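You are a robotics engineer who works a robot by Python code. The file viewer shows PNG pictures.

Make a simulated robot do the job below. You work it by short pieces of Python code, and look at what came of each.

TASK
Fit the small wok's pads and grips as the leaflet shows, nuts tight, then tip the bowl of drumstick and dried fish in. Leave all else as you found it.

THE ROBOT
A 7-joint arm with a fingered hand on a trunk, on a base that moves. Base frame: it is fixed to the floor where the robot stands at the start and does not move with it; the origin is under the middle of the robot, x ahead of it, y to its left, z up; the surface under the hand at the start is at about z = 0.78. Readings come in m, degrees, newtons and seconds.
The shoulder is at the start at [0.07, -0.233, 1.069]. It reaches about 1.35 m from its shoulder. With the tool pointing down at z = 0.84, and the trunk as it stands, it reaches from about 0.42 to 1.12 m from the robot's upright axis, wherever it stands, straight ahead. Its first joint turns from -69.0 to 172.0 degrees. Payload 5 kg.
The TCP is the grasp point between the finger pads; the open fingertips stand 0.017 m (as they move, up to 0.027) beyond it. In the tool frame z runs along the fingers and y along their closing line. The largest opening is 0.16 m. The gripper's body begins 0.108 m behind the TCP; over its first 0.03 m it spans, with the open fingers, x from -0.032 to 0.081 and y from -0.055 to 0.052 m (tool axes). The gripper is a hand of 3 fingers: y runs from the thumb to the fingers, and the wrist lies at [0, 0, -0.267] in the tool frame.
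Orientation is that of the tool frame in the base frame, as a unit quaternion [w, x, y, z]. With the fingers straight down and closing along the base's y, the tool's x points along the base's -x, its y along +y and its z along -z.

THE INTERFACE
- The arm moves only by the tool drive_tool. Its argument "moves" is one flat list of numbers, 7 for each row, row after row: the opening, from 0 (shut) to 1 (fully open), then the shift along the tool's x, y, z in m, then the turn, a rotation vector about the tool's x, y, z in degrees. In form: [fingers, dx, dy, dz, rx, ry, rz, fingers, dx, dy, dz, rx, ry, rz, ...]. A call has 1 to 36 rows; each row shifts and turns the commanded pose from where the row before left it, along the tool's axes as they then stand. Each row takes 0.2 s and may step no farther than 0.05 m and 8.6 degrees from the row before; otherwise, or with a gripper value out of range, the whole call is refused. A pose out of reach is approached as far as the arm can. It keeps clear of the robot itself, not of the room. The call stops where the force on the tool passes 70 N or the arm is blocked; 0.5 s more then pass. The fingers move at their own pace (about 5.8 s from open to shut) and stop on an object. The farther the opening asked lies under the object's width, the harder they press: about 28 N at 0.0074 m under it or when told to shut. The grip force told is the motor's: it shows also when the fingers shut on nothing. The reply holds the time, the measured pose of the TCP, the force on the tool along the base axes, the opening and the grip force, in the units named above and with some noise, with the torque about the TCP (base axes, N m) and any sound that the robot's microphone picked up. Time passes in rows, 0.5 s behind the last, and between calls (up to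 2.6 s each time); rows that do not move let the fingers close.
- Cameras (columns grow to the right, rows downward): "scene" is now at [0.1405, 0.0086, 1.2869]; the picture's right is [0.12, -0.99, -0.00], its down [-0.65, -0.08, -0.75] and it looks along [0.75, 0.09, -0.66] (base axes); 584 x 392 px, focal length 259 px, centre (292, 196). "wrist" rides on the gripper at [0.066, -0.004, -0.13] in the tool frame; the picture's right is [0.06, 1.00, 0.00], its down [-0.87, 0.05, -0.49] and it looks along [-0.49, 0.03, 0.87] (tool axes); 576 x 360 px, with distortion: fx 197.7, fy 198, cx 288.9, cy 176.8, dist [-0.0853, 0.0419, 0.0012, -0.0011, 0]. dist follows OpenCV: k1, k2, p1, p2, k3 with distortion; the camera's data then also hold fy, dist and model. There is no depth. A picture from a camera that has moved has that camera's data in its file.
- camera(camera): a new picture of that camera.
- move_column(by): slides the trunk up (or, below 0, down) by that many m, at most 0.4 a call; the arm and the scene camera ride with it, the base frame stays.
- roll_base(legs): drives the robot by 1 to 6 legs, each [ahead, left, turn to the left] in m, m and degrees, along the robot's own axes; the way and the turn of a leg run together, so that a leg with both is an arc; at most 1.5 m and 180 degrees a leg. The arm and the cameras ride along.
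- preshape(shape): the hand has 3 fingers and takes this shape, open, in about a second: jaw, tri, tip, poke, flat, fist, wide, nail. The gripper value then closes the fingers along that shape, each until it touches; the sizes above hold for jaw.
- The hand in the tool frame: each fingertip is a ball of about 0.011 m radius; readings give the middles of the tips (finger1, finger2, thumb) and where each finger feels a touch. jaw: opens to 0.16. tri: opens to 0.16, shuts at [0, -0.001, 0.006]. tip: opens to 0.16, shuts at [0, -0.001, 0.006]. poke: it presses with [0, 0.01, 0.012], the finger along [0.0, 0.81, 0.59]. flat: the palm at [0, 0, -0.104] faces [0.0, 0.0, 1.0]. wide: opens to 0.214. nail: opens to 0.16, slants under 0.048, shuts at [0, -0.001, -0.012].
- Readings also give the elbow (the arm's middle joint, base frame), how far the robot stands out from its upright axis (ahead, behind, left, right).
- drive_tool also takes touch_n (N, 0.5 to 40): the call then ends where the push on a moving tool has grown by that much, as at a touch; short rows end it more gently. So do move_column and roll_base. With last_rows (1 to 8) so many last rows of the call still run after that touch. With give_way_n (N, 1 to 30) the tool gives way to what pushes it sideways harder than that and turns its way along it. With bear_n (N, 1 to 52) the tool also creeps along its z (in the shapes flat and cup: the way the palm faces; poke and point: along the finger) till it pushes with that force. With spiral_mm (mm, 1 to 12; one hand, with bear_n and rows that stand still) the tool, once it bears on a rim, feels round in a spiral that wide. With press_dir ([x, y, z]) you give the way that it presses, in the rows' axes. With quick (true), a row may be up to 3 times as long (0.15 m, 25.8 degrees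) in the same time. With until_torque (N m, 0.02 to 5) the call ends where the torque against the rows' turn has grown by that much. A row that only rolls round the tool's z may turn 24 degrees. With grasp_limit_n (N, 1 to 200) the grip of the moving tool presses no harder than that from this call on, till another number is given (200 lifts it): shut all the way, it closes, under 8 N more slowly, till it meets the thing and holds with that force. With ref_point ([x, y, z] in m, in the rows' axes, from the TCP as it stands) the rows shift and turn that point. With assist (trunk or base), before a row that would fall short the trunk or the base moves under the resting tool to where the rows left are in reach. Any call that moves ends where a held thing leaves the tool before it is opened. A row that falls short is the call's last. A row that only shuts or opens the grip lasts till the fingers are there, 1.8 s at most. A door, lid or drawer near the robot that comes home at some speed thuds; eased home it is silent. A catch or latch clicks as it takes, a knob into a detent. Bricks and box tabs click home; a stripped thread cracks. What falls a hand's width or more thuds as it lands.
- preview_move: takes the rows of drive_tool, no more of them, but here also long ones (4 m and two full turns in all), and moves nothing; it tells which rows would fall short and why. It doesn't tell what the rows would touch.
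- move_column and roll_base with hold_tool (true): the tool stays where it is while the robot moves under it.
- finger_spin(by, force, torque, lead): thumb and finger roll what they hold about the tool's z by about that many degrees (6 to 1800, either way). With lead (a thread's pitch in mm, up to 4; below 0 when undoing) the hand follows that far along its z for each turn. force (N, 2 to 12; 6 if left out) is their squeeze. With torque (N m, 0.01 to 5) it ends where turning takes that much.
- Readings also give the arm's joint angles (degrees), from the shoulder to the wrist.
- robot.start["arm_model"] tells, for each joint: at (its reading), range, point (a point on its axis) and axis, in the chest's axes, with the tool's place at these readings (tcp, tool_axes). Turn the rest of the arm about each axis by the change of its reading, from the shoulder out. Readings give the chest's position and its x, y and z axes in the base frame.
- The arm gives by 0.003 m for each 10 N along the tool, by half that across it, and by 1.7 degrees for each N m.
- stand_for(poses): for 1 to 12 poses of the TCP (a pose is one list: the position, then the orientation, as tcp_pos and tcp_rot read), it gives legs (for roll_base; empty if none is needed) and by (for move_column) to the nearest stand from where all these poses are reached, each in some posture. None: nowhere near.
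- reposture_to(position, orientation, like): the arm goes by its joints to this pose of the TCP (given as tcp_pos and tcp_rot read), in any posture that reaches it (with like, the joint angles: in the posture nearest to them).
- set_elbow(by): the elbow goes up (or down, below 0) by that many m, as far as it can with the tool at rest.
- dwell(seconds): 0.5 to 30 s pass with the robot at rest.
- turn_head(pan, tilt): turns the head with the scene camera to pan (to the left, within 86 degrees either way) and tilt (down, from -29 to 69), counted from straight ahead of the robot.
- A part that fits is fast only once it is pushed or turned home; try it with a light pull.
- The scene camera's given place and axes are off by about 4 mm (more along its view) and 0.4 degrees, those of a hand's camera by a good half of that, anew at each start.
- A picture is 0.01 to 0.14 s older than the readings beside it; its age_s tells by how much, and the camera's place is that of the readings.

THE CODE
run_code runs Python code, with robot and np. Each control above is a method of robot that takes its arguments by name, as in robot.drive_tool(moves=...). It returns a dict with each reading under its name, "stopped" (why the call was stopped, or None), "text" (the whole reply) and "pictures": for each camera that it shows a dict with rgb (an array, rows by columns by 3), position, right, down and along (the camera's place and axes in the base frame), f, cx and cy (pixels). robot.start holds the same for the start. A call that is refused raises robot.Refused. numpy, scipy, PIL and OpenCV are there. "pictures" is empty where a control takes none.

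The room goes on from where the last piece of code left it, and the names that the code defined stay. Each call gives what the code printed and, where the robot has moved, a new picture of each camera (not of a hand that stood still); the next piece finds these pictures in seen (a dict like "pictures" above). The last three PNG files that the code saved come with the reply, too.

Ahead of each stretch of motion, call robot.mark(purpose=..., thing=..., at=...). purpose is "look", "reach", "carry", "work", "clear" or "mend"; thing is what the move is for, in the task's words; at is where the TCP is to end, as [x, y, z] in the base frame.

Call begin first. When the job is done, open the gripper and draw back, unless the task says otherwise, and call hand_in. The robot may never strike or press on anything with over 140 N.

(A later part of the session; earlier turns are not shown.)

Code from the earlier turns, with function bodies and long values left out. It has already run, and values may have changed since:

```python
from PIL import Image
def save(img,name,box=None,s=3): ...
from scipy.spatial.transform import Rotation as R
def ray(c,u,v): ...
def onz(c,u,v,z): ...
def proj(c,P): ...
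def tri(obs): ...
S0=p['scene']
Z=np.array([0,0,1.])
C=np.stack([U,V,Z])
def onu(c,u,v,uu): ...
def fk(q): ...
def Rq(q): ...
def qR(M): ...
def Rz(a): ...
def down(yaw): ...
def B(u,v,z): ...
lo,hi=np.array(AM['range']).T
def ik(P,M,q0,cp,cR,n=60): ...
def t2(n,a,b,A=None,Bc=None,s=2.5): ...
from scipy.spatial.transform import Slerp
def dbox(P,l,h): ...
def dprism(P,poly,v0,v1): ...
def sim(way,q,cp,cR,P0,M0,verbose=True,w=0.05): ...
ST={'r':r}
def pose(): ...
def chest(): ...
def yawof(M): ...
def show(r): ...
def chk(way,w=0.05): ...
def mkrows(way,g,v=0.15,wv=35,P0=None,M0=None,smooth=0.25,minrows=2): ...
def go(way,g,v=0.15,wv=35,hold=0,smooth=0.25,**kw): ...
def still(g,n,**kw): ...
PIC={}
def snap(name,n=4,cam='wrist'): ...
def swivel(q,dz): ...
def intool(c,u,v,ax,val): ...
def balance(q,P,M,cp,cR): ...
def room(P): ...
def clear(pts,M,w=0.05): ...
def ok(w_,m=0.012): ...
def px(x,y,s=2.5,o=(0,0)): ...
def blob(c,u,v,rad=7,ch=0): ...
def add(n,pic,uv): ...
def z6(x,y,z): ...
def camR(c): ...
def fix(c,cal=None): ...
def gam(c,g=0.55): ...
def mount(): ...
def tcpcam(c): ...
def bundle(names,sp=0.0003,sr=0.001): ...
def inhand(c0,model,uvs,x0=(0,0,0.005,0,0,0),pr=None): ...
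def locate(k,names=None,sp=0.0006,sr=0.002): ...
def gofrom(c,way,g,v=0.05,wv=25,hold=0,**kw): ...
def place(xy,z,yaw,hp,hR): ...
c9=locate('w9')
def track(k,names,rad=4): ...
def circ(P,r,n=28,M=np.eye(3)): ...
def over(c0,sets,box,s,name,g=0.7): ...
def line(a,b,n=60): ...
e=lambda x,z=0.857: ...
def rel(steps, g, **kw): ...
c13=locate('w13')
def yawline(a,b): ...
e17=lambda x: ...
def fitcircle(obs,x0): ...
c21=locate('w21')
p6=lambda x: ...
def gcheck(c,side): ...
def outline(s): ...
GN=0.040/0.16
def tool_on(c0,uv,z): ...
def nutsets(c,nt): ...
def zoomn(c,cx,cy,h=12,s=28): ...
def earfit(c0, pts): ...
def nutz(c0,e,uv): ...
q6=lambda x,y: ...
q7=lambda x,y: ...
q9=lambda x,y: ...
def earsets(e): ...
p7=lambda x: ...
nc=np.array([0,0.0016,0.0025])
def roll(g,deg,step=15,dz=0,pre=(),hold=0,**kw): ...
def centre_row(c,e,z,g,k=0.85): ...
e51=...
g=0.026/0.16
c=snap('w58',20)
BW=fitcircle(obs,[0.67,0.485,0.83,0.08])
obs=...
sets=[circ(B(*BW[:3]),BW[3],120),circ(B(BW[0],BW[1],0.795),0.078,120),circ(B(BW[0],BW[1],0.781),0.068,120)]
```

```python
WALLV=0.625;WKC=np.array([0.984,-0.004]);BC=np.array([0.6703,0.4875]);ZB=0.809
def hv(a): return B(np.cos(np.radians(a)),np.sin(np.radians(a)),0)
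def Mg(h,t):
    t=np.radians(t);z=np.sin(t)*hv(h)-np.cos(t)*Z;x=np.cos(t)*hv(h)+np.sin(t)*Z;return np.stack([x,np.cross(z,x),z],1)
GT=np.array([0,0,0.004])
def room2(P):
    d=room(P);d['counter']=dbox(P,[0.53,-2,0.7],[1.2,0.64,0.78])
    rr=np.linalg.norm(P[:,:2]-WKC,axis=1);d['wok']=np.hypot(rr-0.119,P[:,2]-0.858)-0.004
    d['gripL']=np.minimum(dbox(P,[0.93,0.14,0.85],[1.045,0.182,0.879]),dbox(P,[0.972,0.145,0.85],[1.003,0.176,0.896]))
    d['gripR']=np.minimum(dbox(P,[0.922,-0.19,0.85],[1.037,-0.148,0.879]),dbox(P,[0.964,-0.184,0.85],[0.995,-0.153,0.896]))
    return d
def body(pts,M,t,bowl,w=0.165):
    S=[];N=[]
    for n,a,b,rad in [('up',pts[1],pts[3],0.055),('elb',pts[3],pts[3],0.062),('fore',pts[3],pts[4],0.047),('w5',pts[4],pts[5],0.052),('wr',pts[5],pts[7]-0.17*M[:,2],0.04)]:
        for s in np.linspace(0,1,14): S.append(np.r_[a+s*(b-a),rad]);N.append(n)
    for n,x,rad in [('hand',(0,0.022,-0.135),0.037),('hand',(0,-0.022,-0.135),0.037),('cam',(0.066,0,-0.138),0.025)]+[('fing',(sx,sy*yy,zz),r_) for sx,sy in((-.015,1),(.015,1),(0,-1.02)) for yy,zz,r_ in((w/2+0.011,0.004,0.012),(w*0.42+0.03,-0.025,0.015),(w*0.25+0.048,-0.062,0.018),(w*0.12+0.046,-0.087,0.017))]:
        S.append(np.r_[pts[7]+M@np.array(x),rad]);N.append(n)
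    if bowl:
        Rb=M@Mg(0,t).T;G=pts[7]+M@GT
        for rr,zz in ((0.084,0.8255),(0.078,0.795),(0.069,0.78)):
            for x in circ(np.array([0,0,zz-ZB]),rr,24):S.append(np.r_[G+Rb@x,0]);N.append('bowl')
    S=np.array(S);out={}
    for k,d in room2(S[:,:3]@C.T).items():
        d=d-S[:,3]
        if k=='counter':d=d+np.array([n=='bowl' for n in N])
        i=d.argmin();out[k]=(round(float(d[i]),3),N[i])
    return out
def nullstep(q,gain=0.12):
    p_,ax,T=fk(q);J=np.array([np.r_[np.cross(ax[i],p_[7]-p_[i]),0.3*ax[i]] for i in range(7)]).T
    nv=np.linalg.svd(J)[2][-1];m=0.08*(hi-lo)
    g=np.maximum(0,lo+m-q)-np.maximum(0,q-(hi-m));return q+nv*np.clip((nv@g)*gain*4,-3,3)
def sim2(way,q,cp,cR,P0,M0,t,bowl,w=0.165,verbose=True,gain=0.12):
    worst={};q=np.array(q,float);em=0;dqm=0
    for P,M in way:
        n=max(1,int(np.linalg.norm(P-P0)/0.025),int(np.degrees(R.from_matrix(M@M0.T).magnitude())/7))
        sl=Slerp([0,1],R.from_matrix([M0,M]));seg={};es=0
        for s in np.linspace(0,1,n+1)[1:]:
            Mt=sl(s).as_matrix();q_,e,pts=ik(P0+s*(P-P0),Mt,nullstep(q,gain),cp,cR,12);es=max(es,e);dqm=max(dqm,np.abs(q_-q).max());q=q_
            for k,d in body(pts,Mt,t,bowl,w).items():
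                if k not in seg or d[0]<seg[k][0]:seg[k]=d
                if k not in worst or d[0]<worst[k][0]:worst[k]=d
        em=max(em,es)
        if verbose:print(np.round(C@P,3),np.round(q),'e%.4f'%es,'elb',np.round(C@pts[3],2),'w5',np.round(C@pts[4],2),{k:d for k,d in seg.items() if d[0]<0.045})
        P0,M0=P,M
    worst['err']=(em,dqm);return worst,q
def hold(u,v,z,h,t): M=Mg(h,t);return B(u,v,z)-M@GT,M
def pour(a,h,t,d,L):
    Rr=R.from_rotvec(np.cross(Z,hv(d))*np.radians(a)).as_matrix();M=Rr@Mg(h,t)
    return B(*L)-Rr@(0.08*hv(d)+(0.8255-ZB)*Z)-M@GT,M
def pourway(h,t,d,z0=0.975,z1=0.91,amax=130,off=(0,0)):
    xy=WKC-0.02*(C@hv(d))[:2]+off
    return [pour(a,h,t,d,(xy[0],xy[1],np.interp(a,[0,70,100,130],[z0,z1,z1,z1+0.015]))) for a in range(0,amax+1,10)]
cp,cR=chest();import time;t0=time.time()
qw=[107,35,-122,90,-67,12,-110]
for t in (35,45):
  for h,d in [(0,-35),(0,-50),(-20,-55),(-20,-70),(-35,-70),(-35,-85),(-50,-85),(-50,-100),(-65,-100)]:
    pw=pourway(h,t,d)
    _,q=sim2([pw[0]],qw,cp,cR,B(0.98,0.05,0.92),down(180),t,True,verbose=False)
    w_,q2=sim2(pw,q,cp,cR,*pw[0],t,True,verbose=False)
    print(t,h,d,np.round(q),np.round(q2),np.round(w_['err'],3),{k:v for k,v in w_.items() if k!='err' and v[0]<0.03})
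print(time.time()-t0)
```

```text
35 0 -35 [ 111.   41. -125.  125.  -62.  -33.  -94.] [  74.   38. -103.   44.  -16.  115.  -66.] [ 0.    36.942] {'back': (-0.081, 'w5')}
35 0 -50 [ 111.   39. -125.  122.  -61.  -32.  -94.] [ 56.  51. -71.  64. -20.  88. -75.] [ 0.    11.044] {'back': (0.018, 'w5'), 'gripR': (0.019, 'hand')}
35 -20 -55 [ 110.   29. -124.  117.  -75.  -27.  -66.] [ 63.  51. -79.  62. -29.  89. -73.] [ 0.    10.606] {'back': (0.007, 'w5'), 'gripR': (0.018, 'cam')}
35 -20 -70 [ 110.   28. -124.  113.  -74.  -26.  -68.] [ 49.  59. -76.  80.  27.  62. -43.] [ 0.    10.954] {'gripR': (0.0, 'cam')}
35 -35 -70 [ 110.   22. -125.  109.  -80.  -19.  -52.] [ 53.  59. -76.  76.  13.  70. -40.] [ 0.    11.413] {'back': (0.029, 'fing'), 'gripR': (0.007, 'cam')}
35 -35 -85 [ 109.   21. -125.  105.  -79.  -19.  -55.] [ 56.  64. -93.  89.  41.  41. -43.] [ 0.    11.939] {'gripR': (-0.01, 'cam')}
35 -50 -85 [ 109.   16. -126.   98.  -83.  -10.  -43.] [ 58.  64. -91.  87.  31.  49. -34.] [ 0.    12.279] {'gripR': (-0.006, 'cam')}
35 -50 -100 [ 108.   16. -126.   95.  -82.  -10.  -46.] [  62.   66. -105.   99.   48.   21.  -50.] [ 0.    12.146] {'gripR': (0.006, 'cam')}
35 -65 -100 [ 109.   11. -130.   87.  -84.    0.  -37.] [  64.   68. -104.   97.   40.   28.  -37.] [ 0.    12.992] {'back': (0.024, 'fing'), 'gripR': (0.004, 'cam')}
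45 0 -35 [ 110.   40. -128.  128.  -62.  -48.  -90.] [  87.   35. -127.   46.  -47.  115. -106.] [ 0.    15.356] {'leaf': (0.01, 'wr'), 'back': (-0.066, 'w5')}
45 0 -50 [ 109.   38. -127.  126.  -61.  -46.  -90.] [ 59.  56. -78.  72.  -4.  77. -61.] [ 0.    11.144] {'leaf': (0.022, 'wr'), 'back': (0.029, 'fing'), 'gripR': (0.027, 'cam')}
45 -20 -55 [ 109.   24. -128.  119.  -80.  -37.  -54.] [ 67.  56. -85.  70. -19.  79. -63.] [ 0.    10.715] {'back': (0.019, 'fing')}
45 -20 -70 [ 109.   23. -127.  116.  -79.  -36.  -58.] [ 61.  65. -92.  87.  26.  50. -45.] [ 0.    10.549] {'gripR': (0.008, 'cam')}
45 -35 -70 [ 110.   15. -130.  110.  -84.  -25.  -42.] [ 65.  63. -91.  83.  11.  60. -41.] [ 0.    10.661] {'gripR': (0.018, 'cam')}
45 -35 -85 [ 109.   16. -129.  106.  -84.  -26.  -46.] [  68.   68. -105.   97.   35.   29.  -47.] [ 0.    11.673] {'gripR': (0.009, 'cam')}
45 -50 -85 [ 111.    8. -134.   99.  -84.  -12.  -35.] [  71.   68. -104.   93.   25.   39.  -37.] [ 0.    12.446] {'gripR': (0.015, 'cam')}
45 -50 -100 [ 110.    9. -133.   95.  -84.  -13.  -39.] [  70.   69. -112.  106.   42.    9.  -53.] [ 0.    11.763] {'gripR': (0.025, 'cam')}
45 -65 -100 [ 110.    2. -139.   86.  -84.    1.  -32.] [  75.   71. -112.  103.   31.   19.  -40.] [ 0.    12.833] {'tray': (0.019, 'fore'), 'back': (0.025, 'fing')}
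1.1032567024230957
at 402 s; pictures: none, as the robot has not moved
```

```python
TT=42;HH=-35;DD=-76
wayA=[(B(0.978,-0.170,0.924),down(-40)),(B(0.97,-0.05,0.932),down(30)),(B(0.96,0.1,0.932),down(100)),(B(0.95,0.22,0.925),down(150)),(B(0.93,0.33,0.885),down(180))]
w_,q=sim2(wayA,ST['r']['joint angles'],cp,cR,*pose(),TT,False,w=0.06);print(w_)
wayB=[hold(0.87,0.487,0.86,0,5),hold(0.77,0.4875,0.86,0,28),hold(0.6703,0.4875,0.855,0,TT),hold(0.6703,0.4875,ZB,0,TT)]
w_,q=sim2(wayB,q,cp,cR,*wayA[-1],TT,False,w=0.187);print(w_)
pw=pourway(HH,TT,DD,z1=0.918)
wayC=[hold(0.672,0.4875,0.84,0,TT),hold(0.88,0.485,0.93,0,TT),hold(0.96,0.42,0.965,-8,TT),hold(0.975,0.25,0.965,-25,TT),pw[0]]
w_,q=sim2(wayC,q,cp,cR,*wayB[-1],TT,True);print(w_)
w_,q=sim2(pw[1:],q,cp,cR,*wayC[-1],TT,True);print(w_)
w_,q=sim2(pw[::-1][1::2]+wayC[::-1][1:]+wayB[-1:],q,cp,cR,*pw[-1],TT,True);print(w_)
```

```text
[ 0.978 -0.17   0.924] [ 105.   51. -118.   89.  -74.    9.   85.] e0.0000 elb [ 0.64 -0.4   1.4 ] w5 [ 0.97 -0.16  1.28] {'gripR': (0.02, 'fing')}
[ 0.97  -0.05   0.932] [ 109.   42. -124.   93.  -68.   12.   28.] e0.0000 elb [ 0.68 -0.33  1.44] w5 [ 0.95 -0.04  1.29] {'gripR': (0.014, 'fing')}
[0.96  0.1   0.932] [ 109.   29. -125.   94.  -63.   15.  -30.] e0.0000 elb [ 0.73 -0.22  1.46] w5 [0.94 0.11 1.29] {'shelf': (0.034, 'fore'), 'gripL': (0.037, 'fing')}
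[0.95  0.22  0.925] [ 109.   18. -126.   90.  -60.   18.  -71.] e0.0000 elb [ 0.75 -0.12  1.47] w5 [0.92 0.23 1.28] {'shelf': (0.032, 'fore'), 'gripL': (0.017, 'fing')}
[0.93  0.33  0.885] [ 106.    7. -127.   85.  -57.   18.  -95.] e0.0000 elb [ 0.76 -0.01  1.45] w5 [0.9  0.33 1.24] {'shelf': (0.038, 'fore'), 'tray': (0.035, 'fore'), 'gripL': (0.027, 'fing')}
{'shelf': (0.032, 'fore'), 'tray': (0.035, 'fore'), 'br1': (0.14, 'w5'), 'br2': (0.048, 'w5'), 'leaf': (0.12, 'fing'), 'back': (0.077, 'fing'), 'left': (0.213, 'fing'), 'counter': (0.089, 'fing'), 'wok': (0.046, 'fing'), 'gripL': (0.017, 'fing'), 'gripR': (0.014, 'fing'), 'err': (np.float64(2.0531688352188985e-06), np.float64(6.052191909159802))}
[0.87  0.487 0.864] [ 102.   -5. -122.   81.  -59.   12.  -85.] e0.0000 elb [0.75 0.12 1.42] w5 [0.82 0.49 1.22] {'tray': (0.033, 'fore'), 'left': (0.012, 'fing')}
[0.768 0.488 0.864] [ 106.  -12. -124.  102.  -65.  -16.  -59.] e0.0000 elb [0.72 0.18 1.45] w5 [0.62 0.5  1.19] {'tray': (0.033, 'elb'), 'leaf': (0.018, 'fing'), 'left': (0.012, 'fing')}
[0.668 0.488 0.858] [ 102.  -23. -123.  110.  -84.  -28.  -35.] e0.0046 elb [0.68 0.27 1.4 ] w5 [0.46 0.52 1.14] {'leaf': (0.017, 'fing'), 'left': (0.012, 'fing')}
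[0.668 0.488 0.812] [  97.  -23. -125.  107.  -84.  -32.  -36.] e0.0062 elb [0.68 0.27 1.36] w5 [0.46 0.52 1.09] {'leaf': (0.017, 'fing'), 'left': (0.013, 'fing'), 'counter': (0.007, 'fing')}
{'shelf': (0.061, 'fore'), 'tray': (0.033, 'fore'), 'br1': (0.139, 'w5'), 'br2': (0.147, 'elb'), 'leaf': (0.017, 'fing'), 'back': (0.116, 'cam'), 'left': (0.012, 'fing'), 'counter': (0.007, 'fing'), 'wok': (0.127, 'fing'), 'gripL': (0.056, 'fing'), 'gripR': (0.382, 'fing'), 'err': (np.float64(0.006191532530749709), np.float64(8.0172760537179))}
[0.669 0.488 0.843] [ 100.  -23. -124.  109.  -84.  -30.  -35.] e0.0046 elb [0.68 0.27 1.39] w5 [0.46 0.52 1.12] {'leaf': (0.026, 'fing'), 'left': (0.022, 'fing'), 'counter': (0.038, 'fing')}
[0.877 0.485 0.933] [ 108.  -11. -124.   97.  -70.  -25.  -63.] e0.0000 elb [0.72 0.16 1.47] w5 [0.67 0.5  1.22] {'leaf': (0.026, 'fing'), 'left': (0.021, 'fing')}
[0.957 0.42  0.968] [ 109.   -5. -124.   94.  -70.  -21.  -66.] e0.0000 elb [0.73 0.11 1.48] w5 [0.75 0.46 1.25] {'tray': (0.044, 'elb'), 'left': (0.039, 'fing')}
[0.973 0.251 0.968] [ 111.    4. -128.  100.  -76.  -20.  -52.] e0.0000 elb [0.75 0.02 1.5 ] w5 [0.78 0.36 1.25] {'tray': (0.037, 'fore'), 'gripL': (0.04, 'bowl')}
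[0.958 0.095 0.961] [ 112.   15. -132.  109.  -78.  -21.  -46.] e0.0000 elb [ 0.74 -0.09  1.5 ] w5 [0.79 0.24 1.24] {'tray': (0.04, 'fore'), 'gripL': (0.034, 'bowl')}
{'shelf': (0.092, 'fore'), 'tray': (0.037, 'fore'), 'br1': (0.17, 'fore'), 'br2': (0.133, 'elb'), 'leaf': (0.026, 'fing'), 'back': (0.066, 'bowl'), 'left': (0.021, 'fing'), 'counter': (0.038, 'fing'), 'wok': (0.068, 'bowl'), 'gripL': (0.034, 'bowl'), 'gripR': (0.17, 'fing'), 'err': (np.float64(0.004621745895699962), np.float64(3.5470963758797325))}
[0.957 0.096 0.968] [ 113.   22. -129.  111.  -72.  -21.  -49.] e0.0000 elb [ 0.73 -0.16  1.51] w5 [0.8  0.19 1.28] {}
[0.958 0.094 0.974] [ 113.   30. -126.  112.  -66.  -19.  -54.] e0.0000 elb [ 0.71 -0.23  1.49] w5 [0.81 0.13 1.3 ] {}
[0.959 0.09  0.98 ] [ 112.   38. -123.  113.  -59.  -16.  -59.] e0.0000 elb [ 0.69 -0.3   1.47] w5 [0.82 0.07 1.31] {}
[0.96  0.084 0.985] [ 111.   45. -121.  113.  -52.  -12.  -63.] e0.0000 elb [ 0.66 -0.36  1.45] w5 [0.83 0.01 1.31] {}
[0.962 0.076 0.988] [ 109.   51. -119.  112.  -45.   -6.  -67.] e0.0000 elb [ 0.63 -0.4   1.42] w5 [ 0.84 -0.05  1.3 ] {}
[0.965 0.066 0.99 ] [ 107.   56. -118.  111.  -38.    0.  -69.] e0.0000 elb [ 0.6  -0.44  1.4 ] w5 [ 0.84 -0.11  1.28] {}
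[0.968 0.055 0.99 ] [ 103.   60. -116.  108.  -31.    8.  -70.] e0.0000 elb [ 0.58 -0.47  1.37] w5 [ 0.85 -0.16  1.25] {}
[0.971 0.042 0.996] [ 100.   64. -115.  106.  -24.   16.  -70.] e0.0000 elb [ 0.56 -0.49  1.35] w5 [ 0.85 -0.21  1.23] {}
[0.974 0.028 1.   ] [  95.   66. -113.  103.  -16.   24.  -68.] e0.0000 elb [ 0.54 -0.5   1.32] w5 [ 0.85 -0.25  1.19] {}
[0.978 0.014 1.001] [  89.   67. -111.   99.   -7.   32.  -63.] e0.0001 elb [ 0.53 -0.51  1.3 ] w5 [ 0.85 -0.28  1.14] {}
[0.981 0.    1.005] [  83.   68. -108.   96.    3.   39.  -57.] e0.0000 elb [ 0.52 -0.51  1.27] w5 [ 0.85 -0.31  1.1 ] {}
[ 0.985 -0.013  1.006] [  74.   67. -102.   92.   14.   46.  -49.] e0.0000 elb [ 0.52 -0.51  1.24] w5 [ 0.85 -0.32  1.04] {'gripR': (0.04, 'cam')}
[ 0.988 -0.026  1.005] [ 64.  65. -95.  87.  26.  50. -39.] e0.0000 elb [ 0.52 -0.5   1.2 ] w5 [ 0.85 -0.33  0.99] {'back': (0.043, 'fing'), 'gripR': (0.014, 'cam')}
{'shelf': (0.08, 'w5'), 'tray': (0.082, 'fore'), 'br1': (0.25, 'w5'), 'br2': (0.112, 'fore'), 'leaf': (0.093, 'fing'), 'back': (0.043, 'fing'), 'left': (0.384, 'w5'), 'counter': (0.13, 'cam'), 'wok': (0.058, 'cam'), 'gripL': (0.047, 'bowl'), 'gripR': (0.014, 'cam'), 'err': (np.float64(7.782547821014132e-05), np.float64(11.648969330074234))}
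[ 0.985 -0.013  1.006] [  74.   67. -103.   92.   14.   45.  -49.] e0.0000 elb [ 0.52 -0.51  1.24] w5 [ 0.85 -0.32  1.04] {'gripR': (0.04, 'cam')}
[0.978 0.014 1.001] [  91.   67. -114.   99.   -6.   32.  -63.] e0.0000 elb [ 0.53 -0.51  1.31] w5 [ 0.85 -0.28  1.14] {}
[0.971 0.042 0.996] [ 102.   63. -118.  106.  -23.   16.  -69.] e0.0001 elb [ 0.56 -0.49  1.36] w5 [ 0.85 -0.21  1.22] {}
[0.965 0.066 0.99 ] [ 108.   55. -121.  111.  -37.    1.  -69.] e0.0000 elb [ 0.6  -0.44  1.41] w5 [ 0.84 -0.11  1.28] {}
[0.96  0.084 0.985] [ 113.   44. -123.  113.  -50.  -12.  -63.] e0.0000 elb [ 0.66 -0.35  1.46] w5 [0.83 0.01 1.31] {}
[0.958 0.094 0.974] [ 114.   30. -127.  112.  -65.  -19.  -54.] e0.0000 elb [ 0.71 -0.23  1.5 ] w5 [0.81 0.13 1.3 ] {}
[0.958 0.095 0.961] [ 111.   16. -131.  109.  -80.  -22.  -46.] e0.0000 elb [ 0.75 -0.1   1.5 ] w5 [0.79 0.24 1.24] {'gripL': (0.034, 'bowl')}
[0.973 0.251 0.968] [ 111.    4. -128.  100.  -76.  -20.  -52.] e0.0000 elb [0.75 0.02 1.5 ] w5 [0.78 0.36 1.25] {'tray': (0.037, 'fore'), 'gripL': (0.035, 'bowl')}
[0.957 0.42  0.968] [ 110.   -5. -124.   94.  -70.  -21.  -65.] e0.0000 elb [0.73 0.11 1.48] w5 [0.75 0.46 1.25] {'tray': (0.04, 'fore')}
[0.877 0.485 0.933] [ 108.  -10. -123.   97.  -70.  -25.  -63.] e0.0000 elb [0.72 0.16 1.46] w5 [0.67 0.5  1.22] {'tray': (0.044, 'elb'), 'left': (0.024, 'fing')}
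[0.669 0.488 0.843] [ 100.  -23. -124.  109.  -84.  -30.  -35.] e0.0046 elb [0.68 0.27 1.39] w5 [0.46 0.52 1.12] {'leaf': (0.026, 'fing'), 'left': (0.021, 'fing'), 'counter': (0.038, 'fing')}
[0.668 0.488 0.812] [  97.  -23. -125.  107.  -84.  -32.  -36.] e0.0062 elb [0.68 0.27 1.36] w5 [0.46 0.52 1.09] {'leaf': (0.026, 'fing'), 'left': (0.022, 'fing'), 'counter': (0.007, 'fing')}
{'shelf': (0.08, 'w5'), 'tray': (0.037, 'fore'), 'br1': (0.17, 'fore'), 'br2': (0.111, 'fore'), 'leaf': (0.026, 'fing'), 'back': (0.049, 'fing'), 'left': (0.021, 'fing'), 'counter': (0.007, 'fing'), 'wok': (0.066, 'fing'), 'gripL': (0.034, 'bowl'), 'gripR': (0.04, 'cam'), 'err': (np.float64(0.006191532530749921), np.float64(11.231598796056067))}
at 402 s; pictures: none, as the robot has not moved
```

```python
HG=16;TT=40
wayA=[(B(0.978,-0.171,0.930),down(-42)),(B(0.97,-0.05,0.934),down(30)),(B(0.95,0.1,0.934),down(100)),(B(0.94,0.23,0.928),down(150)),(B(0.93,0.35,0.885),down(182))]
w_,q=sim2(wayA,ST['r']['joint angles'],cp,cR,*pose(),TT,False,w=0.06)
wayB=[hold(0.87,0.485,0.862,5,5),hold(0.77,0.4875,0.862,10,25),hold(0.6703,0.4875,0.855,HG,TT),hold(0.6703,0.4875,ZB,HG,TT)]
w_,q=sim2(wayB,q,cp,cR,*wayA[-1],TT,False,w=0.187);print(w_)
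pw=pourway(HH,TT,DD,z1=0.918)
wayC=[hold(0.672,0.4875,0.84,HG,TT),hold(0.88,0.485,0.93,3,TT),hold(0.96,0.42,0.965,-8,TT),hold(0.975,0.25,0.965,-25,TT),pw[0]]
w_,q=sim2(wayC,q,cp,cR,*wayB[-1],TT,True);print(w_)
def longrows(way,g):
    Pp,Mp=pose();rows=[]
    for P,M in way:
        rows+=[g]+list(Mp.T@(P-Pp))+list(np.degrees(R.from_matrix(Mp.T@M).as_rotvec()));Pp,Mp=P,M
    return [float(x) for x in rows]
print(robot.preview_move(moves=longrows(wayA+wayB+wayC+pw[1:],1))['text'])
```

```text
[ 0.978 -0.171  0.93 ] [ 105.   51. -118.   89.  -74.    9.   86.] e0.0000 elb [ 0.64 -0.41  1.4 ] w5 [ 0.97 -0.16  1.29] {'br2': (0.043, 'w5'), 'gripR': (0.025, 'fing')}
[ 0.97  -0.05   0.934] [ 109.   42. -124.   93.  -68.   13.   28.] e0.0000 elb [ 0.68 -0.33  1.44] w5 [ 0.95 -0.04  1.29] {'br2': (0.043, 'w5'), 'gripR': (0.019, 'fing')}
[0.95  0.1   0.934] [ 110.   29. -125.   95.  -63.   15.  -29.] e0.0000 elb [ 0.73 -0.23  1.47] w5 [0.93 0.11 1.29] {'shelf': (0.036, 'fore'), 'gripL': (0.039, 'fing')}
[0.94  0.23  0.928] [ 109.   17. -126.   91.  -60.   18.  -70.] e0.0000 elb [ 0.75 -0.11  1.48] w5 [0.91 0.23 1.28] {'shelf': (0.034, 'fore'), 'gripL': (0.02, 'fing')}
[0.93  0.35  0.885] [ 106.    6. -127.   83.  -57.   19.  -96.] e0.0000 elb [0.76 0.01 1.45] w5 [0.9  0.35 1.24] {'shelf': (0.038, 'fore'), 'tray': (0.029, 'fore'), 'gripL': (0.034, 'fing')}
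[0.87  0.485 0.866] [ 103.   -5. -123.   81.  -58.   13.  -90.] e0.0000 elb [0.75 0.11 1.42] w5 [0.82 0.48 1.22] {'tray': (0.03, 'fore'), 'left': (0.015, 'fing')}
[0.768 0.487 0.866] [ 107.   -9. -124.  104.  -59.  -16.  -72.] e0.0000 elb [0.73 0.14 1.46] w5 [0.64 0.47 1.2 ] {'tray': (0.032, 'elb'), 'leaf': (0.015, 'fing'), 'left': (0.015, 'fing')}
[0.668 0.487 0.858] [ 106.  -20. -126.  116.  -71.  -36.  -50.] e0.0000 elb [0.69 0.24 1.44] w5 [0.48 0.47 1.15] {'leaf': (0.014, 'fing'), 'left': (0.017, 'fing')}
[0.668 0.487 0.812] [ 101.  -20. -129.  113.  -70.  -39.  -51.] e0.0000 elb [0.69 0.25 1.4 ] w5 [0.48 0.47 1.1 ] {'leaf': (0.014, 'fing'), 'left': (0.021, 'fing'), 'counter': (0.007, 'fing')}
{'shelf': (0.064, 'fore'), 'tray': (0.03, 'fore'), 'br1': (0.136, 'w5'), 'br2': (0.161, 'elb'), 'leaf': (0.014, 'fing'), 'back': (0.119, 'cam'), 'left': (0.015, 'fing'), 'counter': (0.007, 'fing'), 'wok': (0.146, 'fing'), 'gripL': (0.076, 'fing'), 'gripR': (0.402, 'fing'), 'err': (np.float64(3.358681261026439e-05), np.float64(7.568962552741016))}
[0.67  0.487 0.843] [ 102.  -18. -125.  115.  -73.  -38.  -52.] e0.0000 elb [0.7  0.23 1.41] w5 [0.48 0.47 1.13] {'leaf': (0.023, 'fing'), 'left': (0.03, 'fing'), 'counter': (0.038, 'fing')}
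[0.877 0.485 0.933] [ 106.   -7. -121.   98.  -69.  -26.  -69.] e0.0000 elb [0.73 0.13 1.45] w5 [0.68 0.49 1.23] {'tray': (0.04, 'elb'), 'leaf': (0.022, 'fing'), 'left': (0.025, 'fing')}
[0.957 0.42  0.968] [ 108.   -3. -121.   93.  -72.  -21.  -68.] e0.0000 elb [0.74 0.09 1.47] w5 [0.76 0.46 1.26] {'tray': (0.038, 'elb'), 'left': (0.04, 'fing')}
[0.973 0.251 0.968] [ 110.    6. -127.  100.  -76.  -18.  -54.] e0.0000 elb [0.75 0.   1.49] w5 [0.79 0.36 1.26] {'tray': (0.036, 'fore'), 'gripL': (0.04, 'bowl')}
[0.958 0.095 0.962] [ 112.   16. -131.  108.  -77.  -20.  -47.] e0.0000 elb [ 0.74 -0.1   1.5 ] w5 [0.8  0.23 1.25] {'tray': (0.038, 'fore'), 'gripL': (0.034, 'bowl')}
{'shelf': (0.089, 'fore'), 'tray': (0.036, 'fore'), 'br1': (0.164, 'fore'), 'br2': (0.131, 'elb'), 'leaf': (0.022, 'fing'), 'back': (0.066, 'bowl'), 'left': (0.025, 'fing'), 'counter': (0.038, 'fing'), 'wok': (0.068, 'bowl'), 'gripL': (0.034, 'bowl'), 'gripR': (0.169, 'fing'), 'err': (np.float64(2.1895860466046123e-06), np.float64(3.6099614987655286))}
every row is in reach
fingertips at the last pose, as now bent (base frame): [[0.905, -0.387, 0.983], [0.89, -0.381, 1.008], [0.921, -0.404, 1.014]]
at 402 s; pictures: scene, wrist
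```

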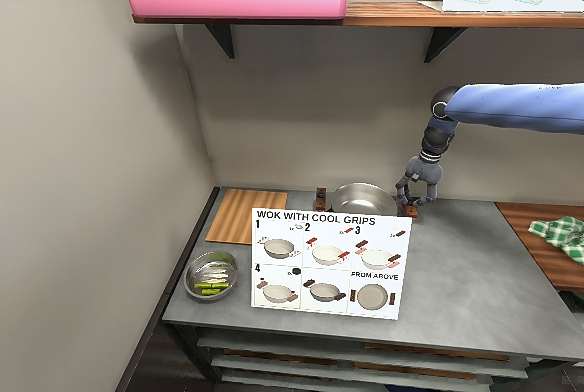

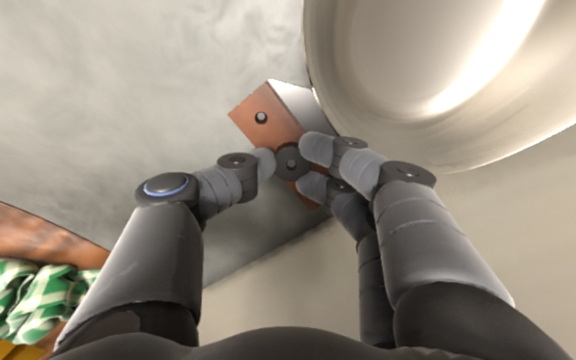

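```python
robot.mark(purpose="clear",thing="second nut",at=list(B(0.978,-0.171,0.93)))
still(GN,1)
robot.mark(purpose="reach",thing="bowl of drumstick and dried fish",at=list(wayB[-1][0]))
w_,q=sim2(wayA[1:],ST['r']['joint angles'],*chest(),*wayA[0],TT,False,w=0.14,verbose=False);print(w_)
r=go(wayA,lambda s:GN if s<0.07 else 1.0,v=0.12,wv=40,smooth=0.12)
if not r['stopped']:
    show(robot.preshape(shape='wide'))
c=snap('w59',8);save(gam(c,0.8),'a.png',None,2.5)
```

```text
t 403.8 uvz [ 0.9782 -0.1732  0.8968] yaw -43.2 zax [-0.005 -0.003 -1.   ] F [-0.5  0.9  0.3] T [-0.01  0.02 -0.01] w 0.0414 g 0.0 q [102.9, 51.2, -118.1, 88.9, -72.5, 8.1, 87.8] elb [ 0.64 -0.4   1.38] stop None
    mean force: [-0.74, 0.11, -0.04]
    fingertips: [[0.0152, 0.0305, 0.0063], [-0.0143, 0.0307, 0.0067], [-0.0003, -0.0325, 0.0058]]
{'shelf': (0.034, 'fore'), 'tray': (0.029, 'fore'), 'br1': (0.133, 'w5'), 'br2': (0.043, 'w5'), 'leaf': (0.084, 'fing'), 'back': (0.065, 'fing'), 'left': (0.169, 'fing'), 'counter': (0.089, 'fing'), 'wok': (0.053, 'fing'), 'gripL': (0.019, 'fing'), 'gripR': (0.02, 'fing'), 'err': (np.float64(2.444784679484591e-06), np.float64(7.234443204805885))}
t 410.6 uvz [0.9294 0.3514 0.8835] yaw -177.8 zax [ 0.003  0.003 -1.   ] F [ 0.3 -0.1  0.4] T [0.05 0.   0.  ] w 0.159 g 0.1 q [106.5, 5.9, -127.3, 84.7, -55.8, 19.0, -95.2] elb [0.76 0.01 1.45] stop None
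    fingertips: [[0.0147, 0.0892, 0.0055], [-0.0148, 0.0903, 0.0062], [0.0005, -0.092, 0.0039]]
t 411.5 uvz [0.9304 0.3526 0.8824] yaw -178.1 zax [ 0.002 -0.002 -1.   ] F [ 0.  -0.1  0.4] T [ 0.04  0.03 -0.02] w 0.212 g 0.0 q [106.4, 5.7, -127.3, 84.5, -56.0, 19.1, -95.2] elb [0.76 0.01 1.46] stop None
    fingertips: [[0.0155, 0.1183, -0.012], [-0.0158, 0.117, -0.011], [0.0006, -0.1198, -0.0153]]
at 411 s; pictures: scene, wrist, a.png
```

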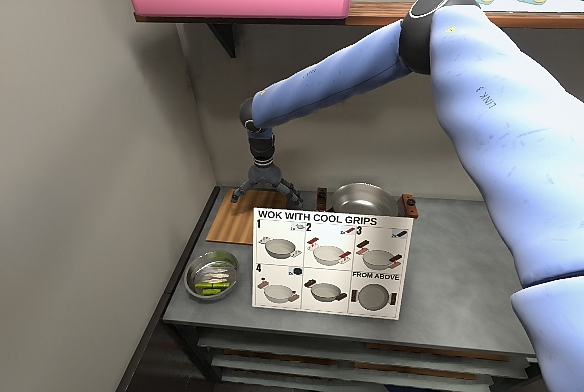

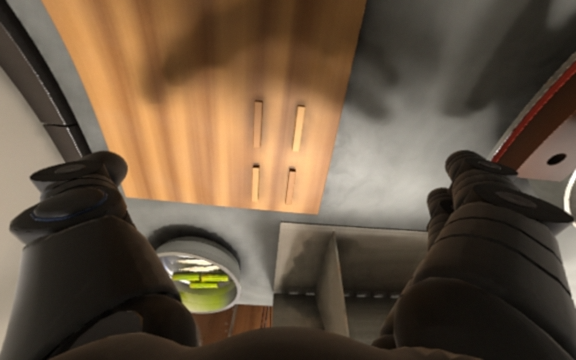

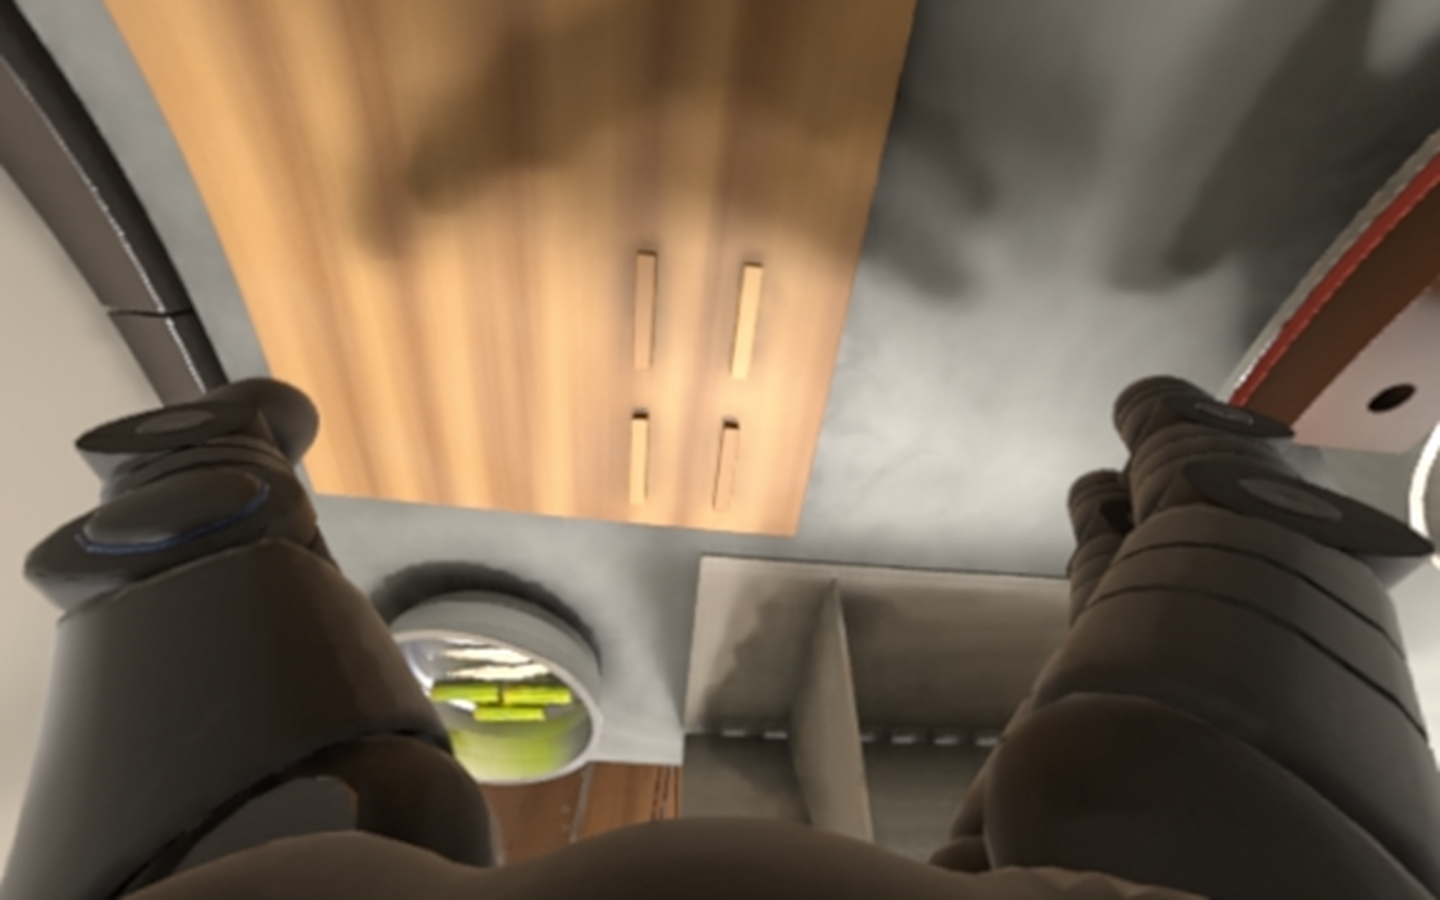

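```python
GW=0.185/0.214
r=go(wayB[:1],GW,v=0.11)
ft=np.array(r['fingertips']);print(ft)
w_,q=sim2(wayB[1:],r['joint angles'],*chest(),*pose(),TT,False,w=0.187)
if 0.178<r['width']<0.19 and not r['stopped']:
    r=go(wayB[1:3],GW,v=0.08,wv=18,hold=2)
c=snap('w60',8);over(c,[circ(B(*BC,0.8255),0.083,120)],(0,0,576,360),2.5,'a.png',0.8);print(C@tcpcam(c)[0])
```

```text
t 413.4 uvz [0.8684 0.4838 0.8658] yaw -175.0 zax [ 0.081  0.005 -0.997] F [-0.2  0.1  1.2] T [-0.03 -0.01  0.  ] w 0.1846 g 0.0 q [104.3, -4.9, -123.7, 82.8, -57.0, 13.3, -88.8] elb [0.74 0.12 1.43] stop None
    fingertips: [[0.0154, 0.103, -0.0015], [-0.0148, 0.1035, -0.0006], [-0.0005, -0.1041, -0.0035]]
[[ 0.0154  0.103  -0.0015]
 [-0.0148  0.1035 -0.0006]
 [-0.0005 -0.1041 -0.0035]]
[0.768 0.487 0.866] [ 107.   -9. -124.  104.  -58.  -16.  -71.] e0.0000 elb [0.73 0.15 1.46] w5 [0.64 0.47 1.2 ] {'tray': (0.033, 'elb'), 'leaf': (0.015, 'fing'), 'left': (0.016, 'fing')}
[0.668 0.487 0.858] [ 107.  -20. -126.  117.  -70.  -36.  -50.] e0.0000 elb [0.69 0.25 1.45] w5 [0.48 0.47 1.15] {'leaf': (0.014, 'fing'), 'left': (0.017, 'fing')}
[0.668 0.487 0.812] [ 102.  -20. -129.  114.  -70.  -39.  -51.] e0.0000 elb [0.69 0.25 1.4 ] w5 [0.48 0.47 1.1 ] {'leaf': (0.014, 'fing'), 'left': (0.021, 'fing'), 'counter': (0.007, 'fing')}
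t 417.4 uvz [0.6688 0.4876 0.8572] yaw -163.9 zax [ 0.621  0.18  -0.762] F [-0.1 -0.5 -0.1] T [ 0.04 -0.01 -0.04] w 0.1846 g 0.1 q [103.6, -17.8, -123.9, 116.6, -74.8, -37.7, -50.4] elb [0.7  0.23 1.42] stop None
    mean force: [-0.2, -0.07, 0.13]
    fingertips: [[0.0154, 0.103, -0.0015], [-0.0148, 0.1035, -0.0006], [-0.0005, -0.1041, -0.0035]]
[0.6692 0.4885 0.8583]
at 417 s; pictures: scene, wrist, a.png
```

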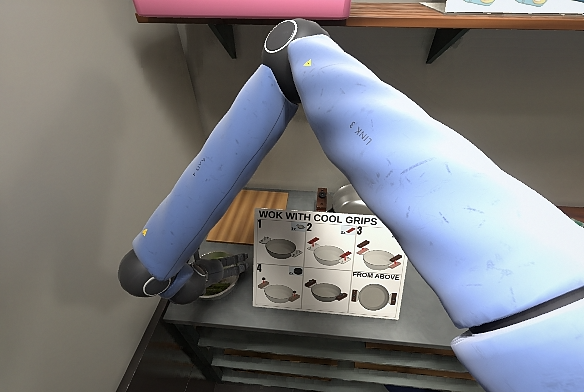

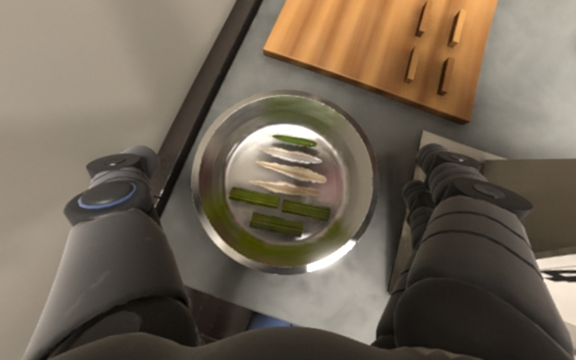

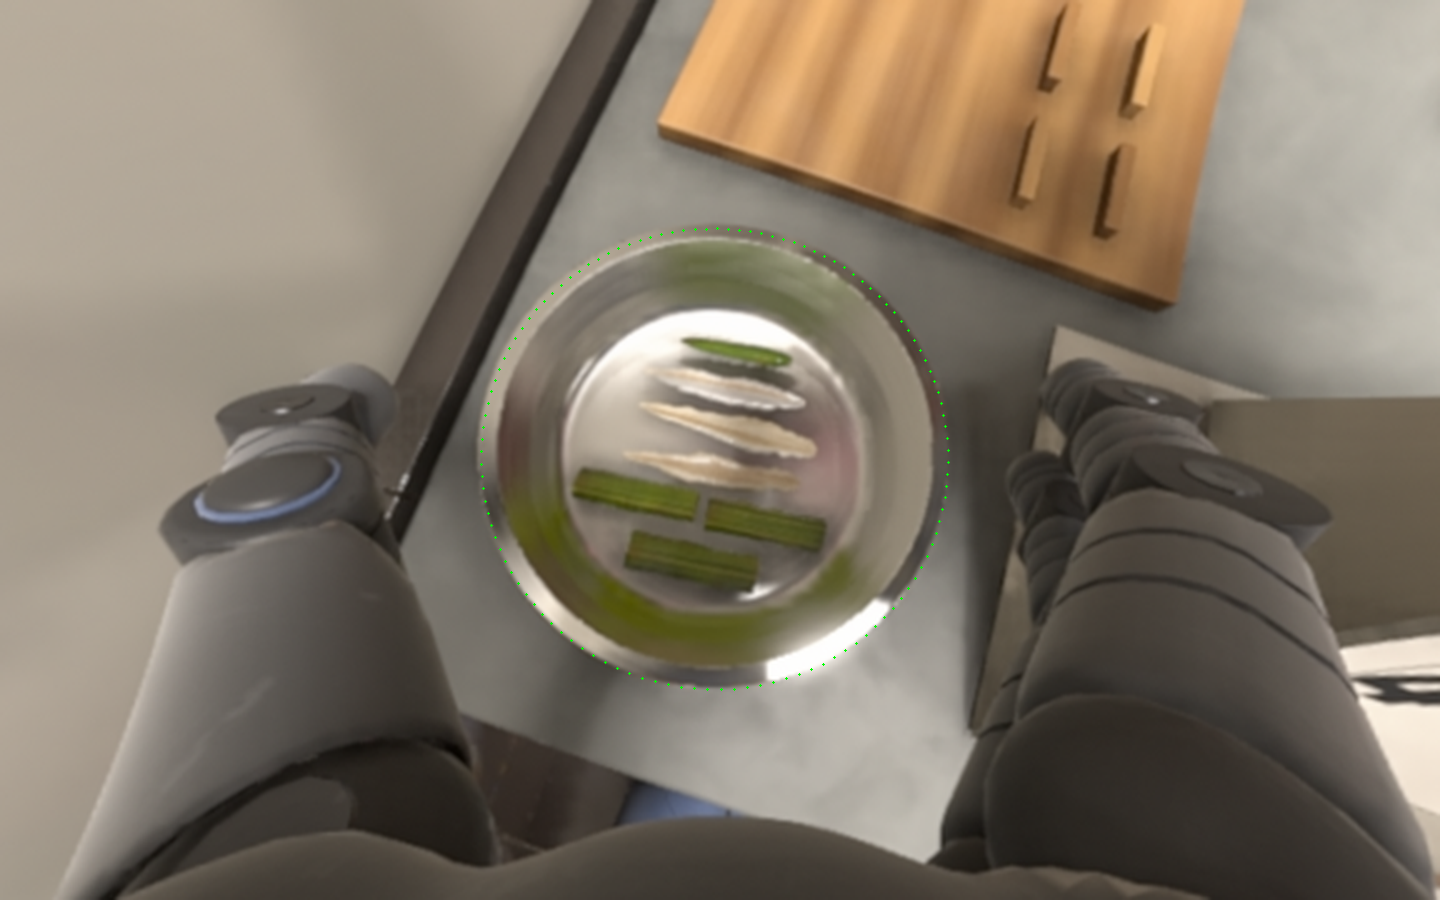

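```python
r=gofrom(PIC['w60'],[hold(0.6698,0.4878,ZB+0.0008,HG,TT)],GW,v=0.03,touch_n=3)
GB=0.135/0.214
if not r['stopped']:
    still(GB,4,grasp_limit_n=15)
c=snap('w61',8);over(c,[circ(B(*BC,0.8255),0.083,120)],(0,0,576,360),2.5,'a.png',0.8);print(C@tcpcam(c)[0])
```

```text
t 419.9 uvz [0.668  0.4844 0.8111] yaw -163.9 zax [ 0.622  0.179 -0.762] F [ 0.3 -0.5  0. ] T [-0.01 -0.02 -0.01] w 0.1846 g 0.0 q [99.7, -18.9, -127.6, 114.1, -73.5, -40.9, -50.7] elb [0.7  0.24 1.38] stop None
    fingertips: [[0.0154, 0.103, -0.0015], [-0.0148, 0.1035, -0.0006], [-0.0005, -0.1041, -0.0035]]
t 421.5 uvz [0.6675 0.4849 0.8133] yaw -163.9 zax [ 0.62   0.183 -0.763] F [-1.8 -1.1  3.9] T [ 0.16  0.08 -0.01] w 0.1616 g 15.0 q [99.7, -18.8, -127.4, 114.2, -73.3, -41.0, -50.7] elb [0.7  0.24 1.39] stop None
    mean force: [-0.71, 0.04, 2.17]
    fingertips: [[0.0149, 0.0933, 0.0047], [-0.0151, 0.092, 0.0053], [0.0002, -0.0941, 0.004]]
    touch: [[0.0139, 0.0826, -0.0048], [-0.0123, 0.076, -0.0261], [-0.0018, -0.0809, -0.0165]]
[0.6661 0.4868 0.8132]
at 422 s; pictures: scene, wrist, a.png
```

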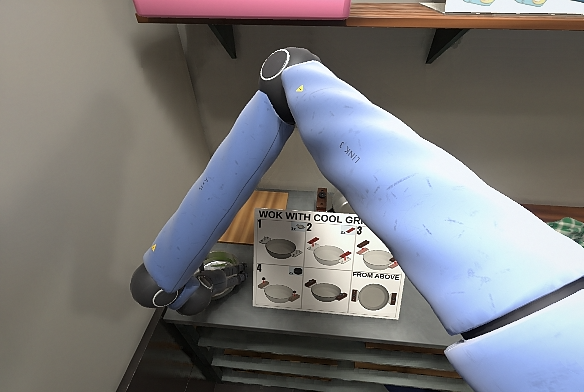

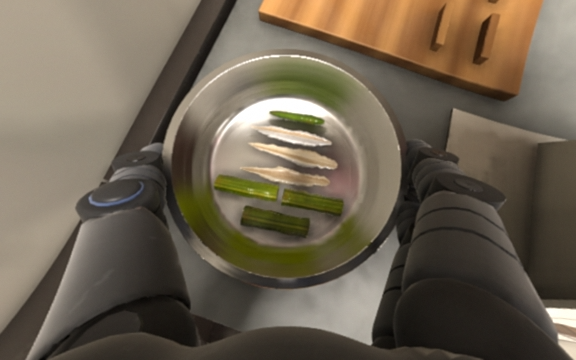

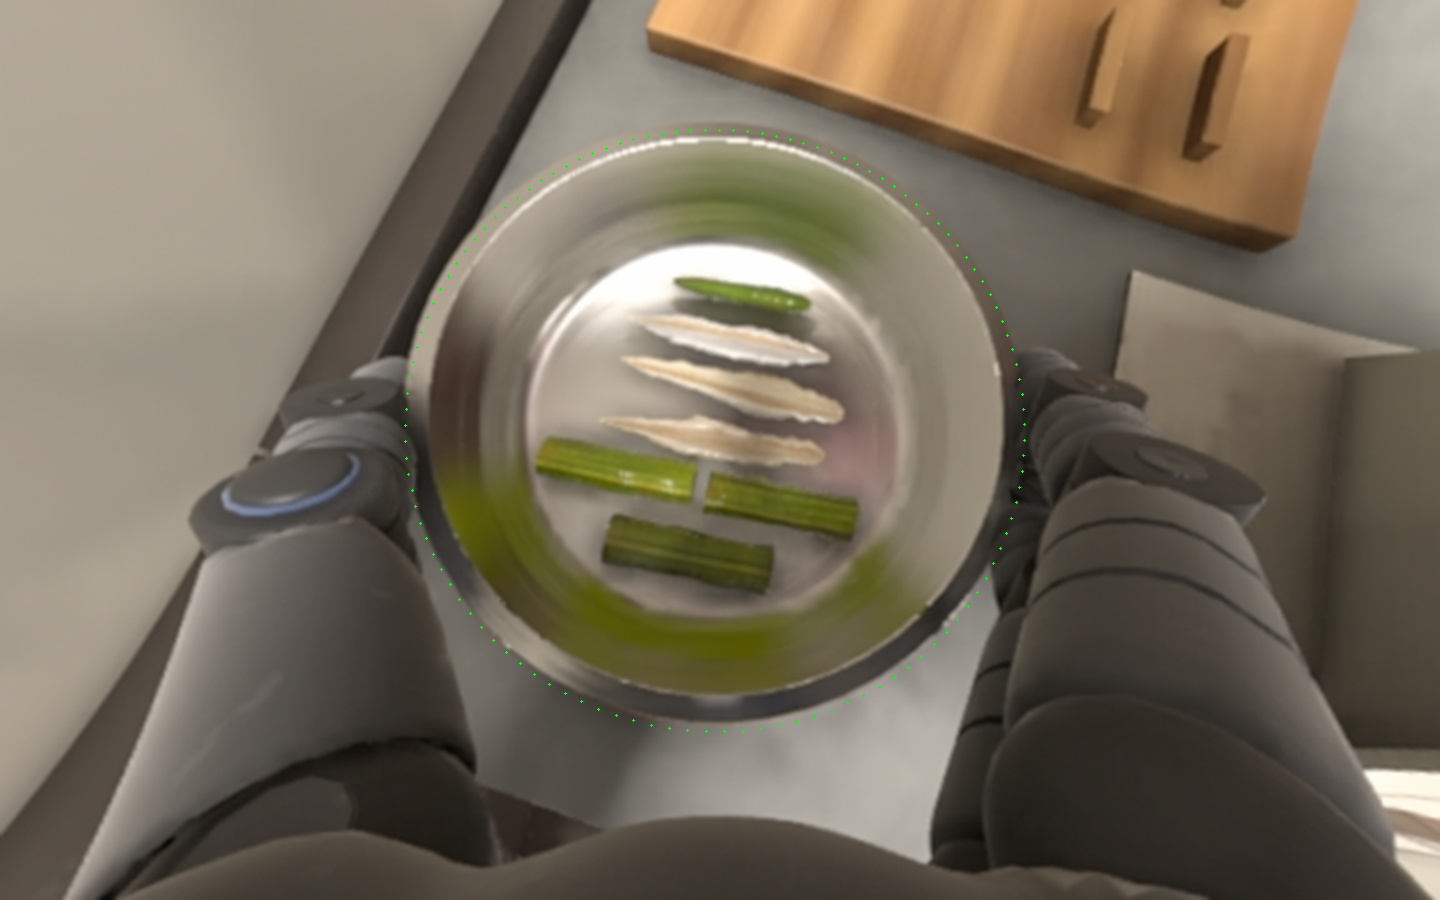

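```python
P,M=pose();d=M.T@(0.0145*hv(HG)+B(0,0.0005,-0.0003))
g=0.181/0.214
robot.mark(purpose="reach",thing="bowl, centre the grasp",at=list(P+M@d))
show(robot.drive_tool(moves=[g,0,0,0,0,0,0]+[g,*[float(x) for x in d/3],0,0,0]*3+[g,0,0,0,0,0,0]+[GB,0,0,0,0,0,0]*5,grasp_limit_n=17))
c=snap('w62',8);over(c,[circ(B(*BC,0.8255),0.083,120)],(0,0,576,360),2.5,'a.png',0.8);print(C@tcpcam(c)[0])
```

```text
t 425.5 uvz [0.6805 0.4897 0.8141] yaw -163.8 zax [ 0.617  0.178 -0.766] F [-0.9 -0.7  4.1] T [ 0.02  0.09 -0.05] w 0.171 g 4.7 q [99.8, -17.7, -127.2, 112.9, -71.8, -40.4, -53.9] elb [0.7  0.23 1.38] stop None
    mean force: [-0.7, -0.17, 2.38]
    fingertips: [[0.0149, 0.0926, 0.005], [-0.015, 0.0993, 0.0021], [0.0001, -0.0984, 0.0009]]
    touch: [[0.0122, 0.0822, -0.0063], [-0.0157, 0.079, -0.0293], [-0.0029, -0.0837, -0.0185]]
[0.6789 0.4911 0.8136]
at 426 s; pictures: scene, wrist, a.png
```

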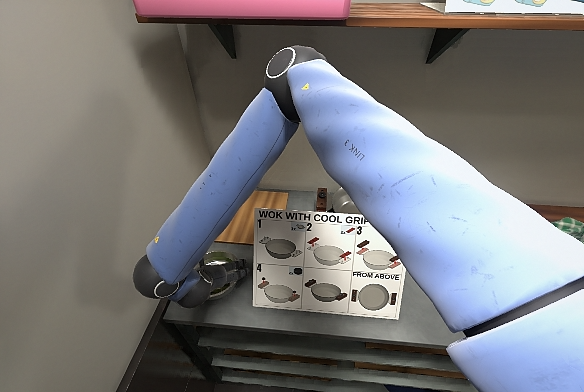

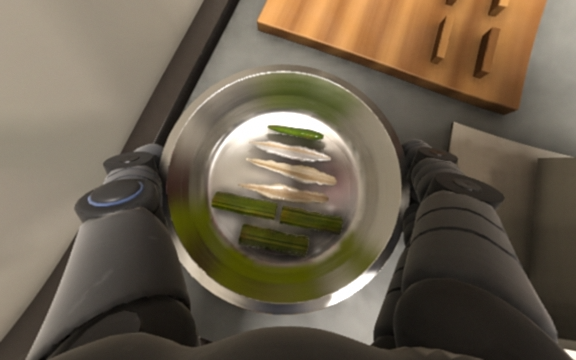

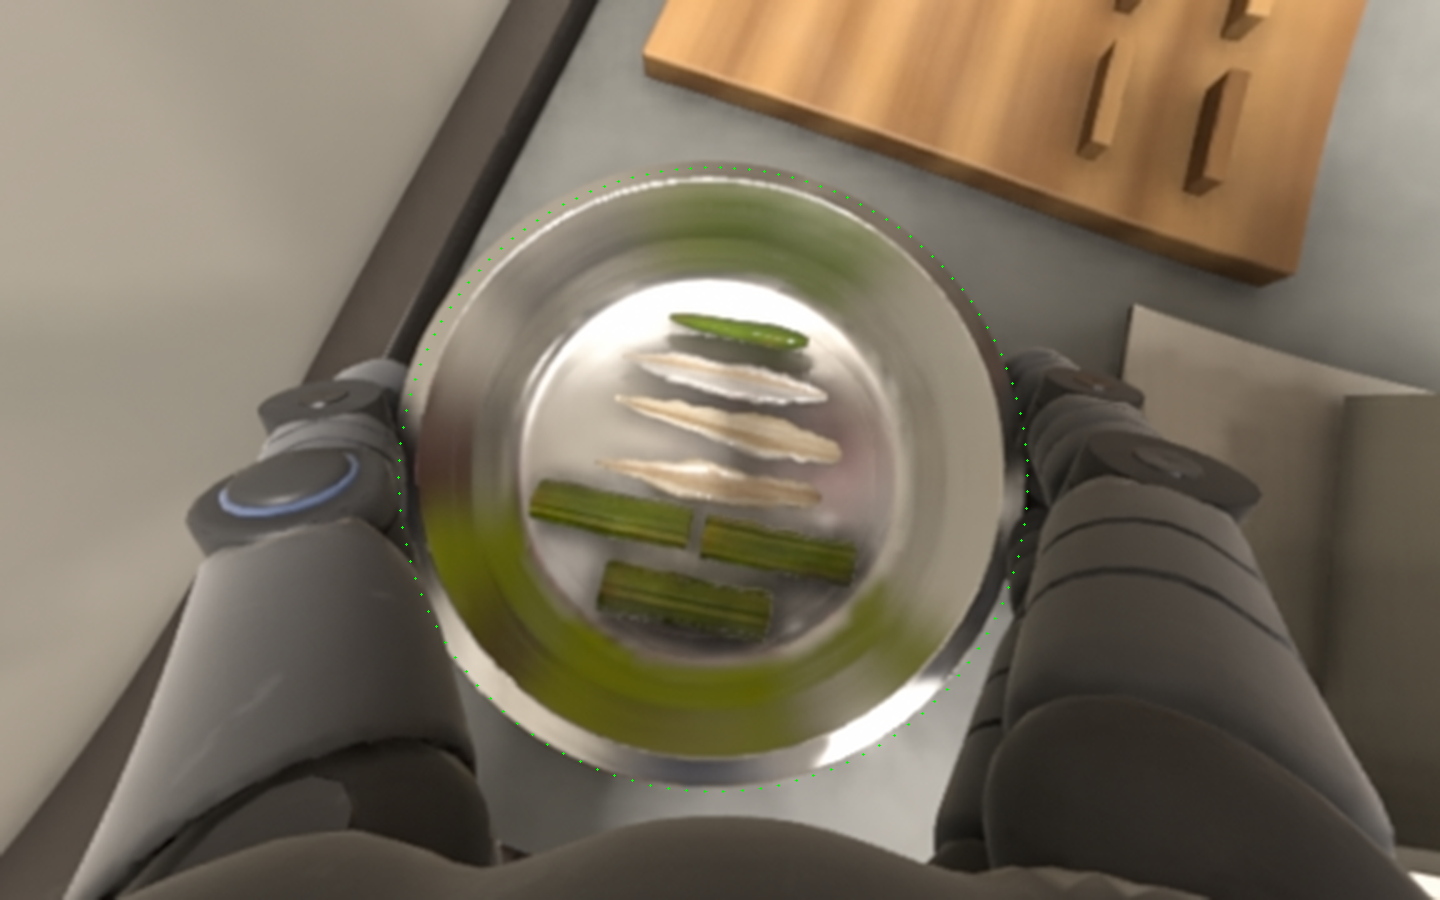

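```python
still(GB,2,grasp_limit_n=17)
c=snap('w63',8);save(gam(c,0.5),'a.png',(60,120,200,260),6);save(gam(c,0.5),'b.png',(380,120,520,260),6)
```

```text
t 426.0 uvz [0.6805 0.4897 0.8141] yaw -163.8 zax [ 0.617  0.178 -0.766] F [-1.2 -0.6  3.9] T [-0.04  0.07  0.04] w 0.171 g 5.5 q [99.8, -17.7, -127.2, 112.9, -71.8, -40.4, -53.9] elb [0.7  0.23 1.38] stop None
    mean force: [-1.67, -0.26, 4.56]
    fingertips: [[0.0149, 0.0926, 0.005], [-0.015, 0.0993, 0.0021], [0.0001, -0.0984, 0.0009]]
    touch: [[0.0118, 0.0815, -0.0055], [-0.016, 0.0789, -0.0289], [-0.0028, -0.0839, -0.0179]]
at 426 s; pictures: scene, wrist, a.png, b.png
```

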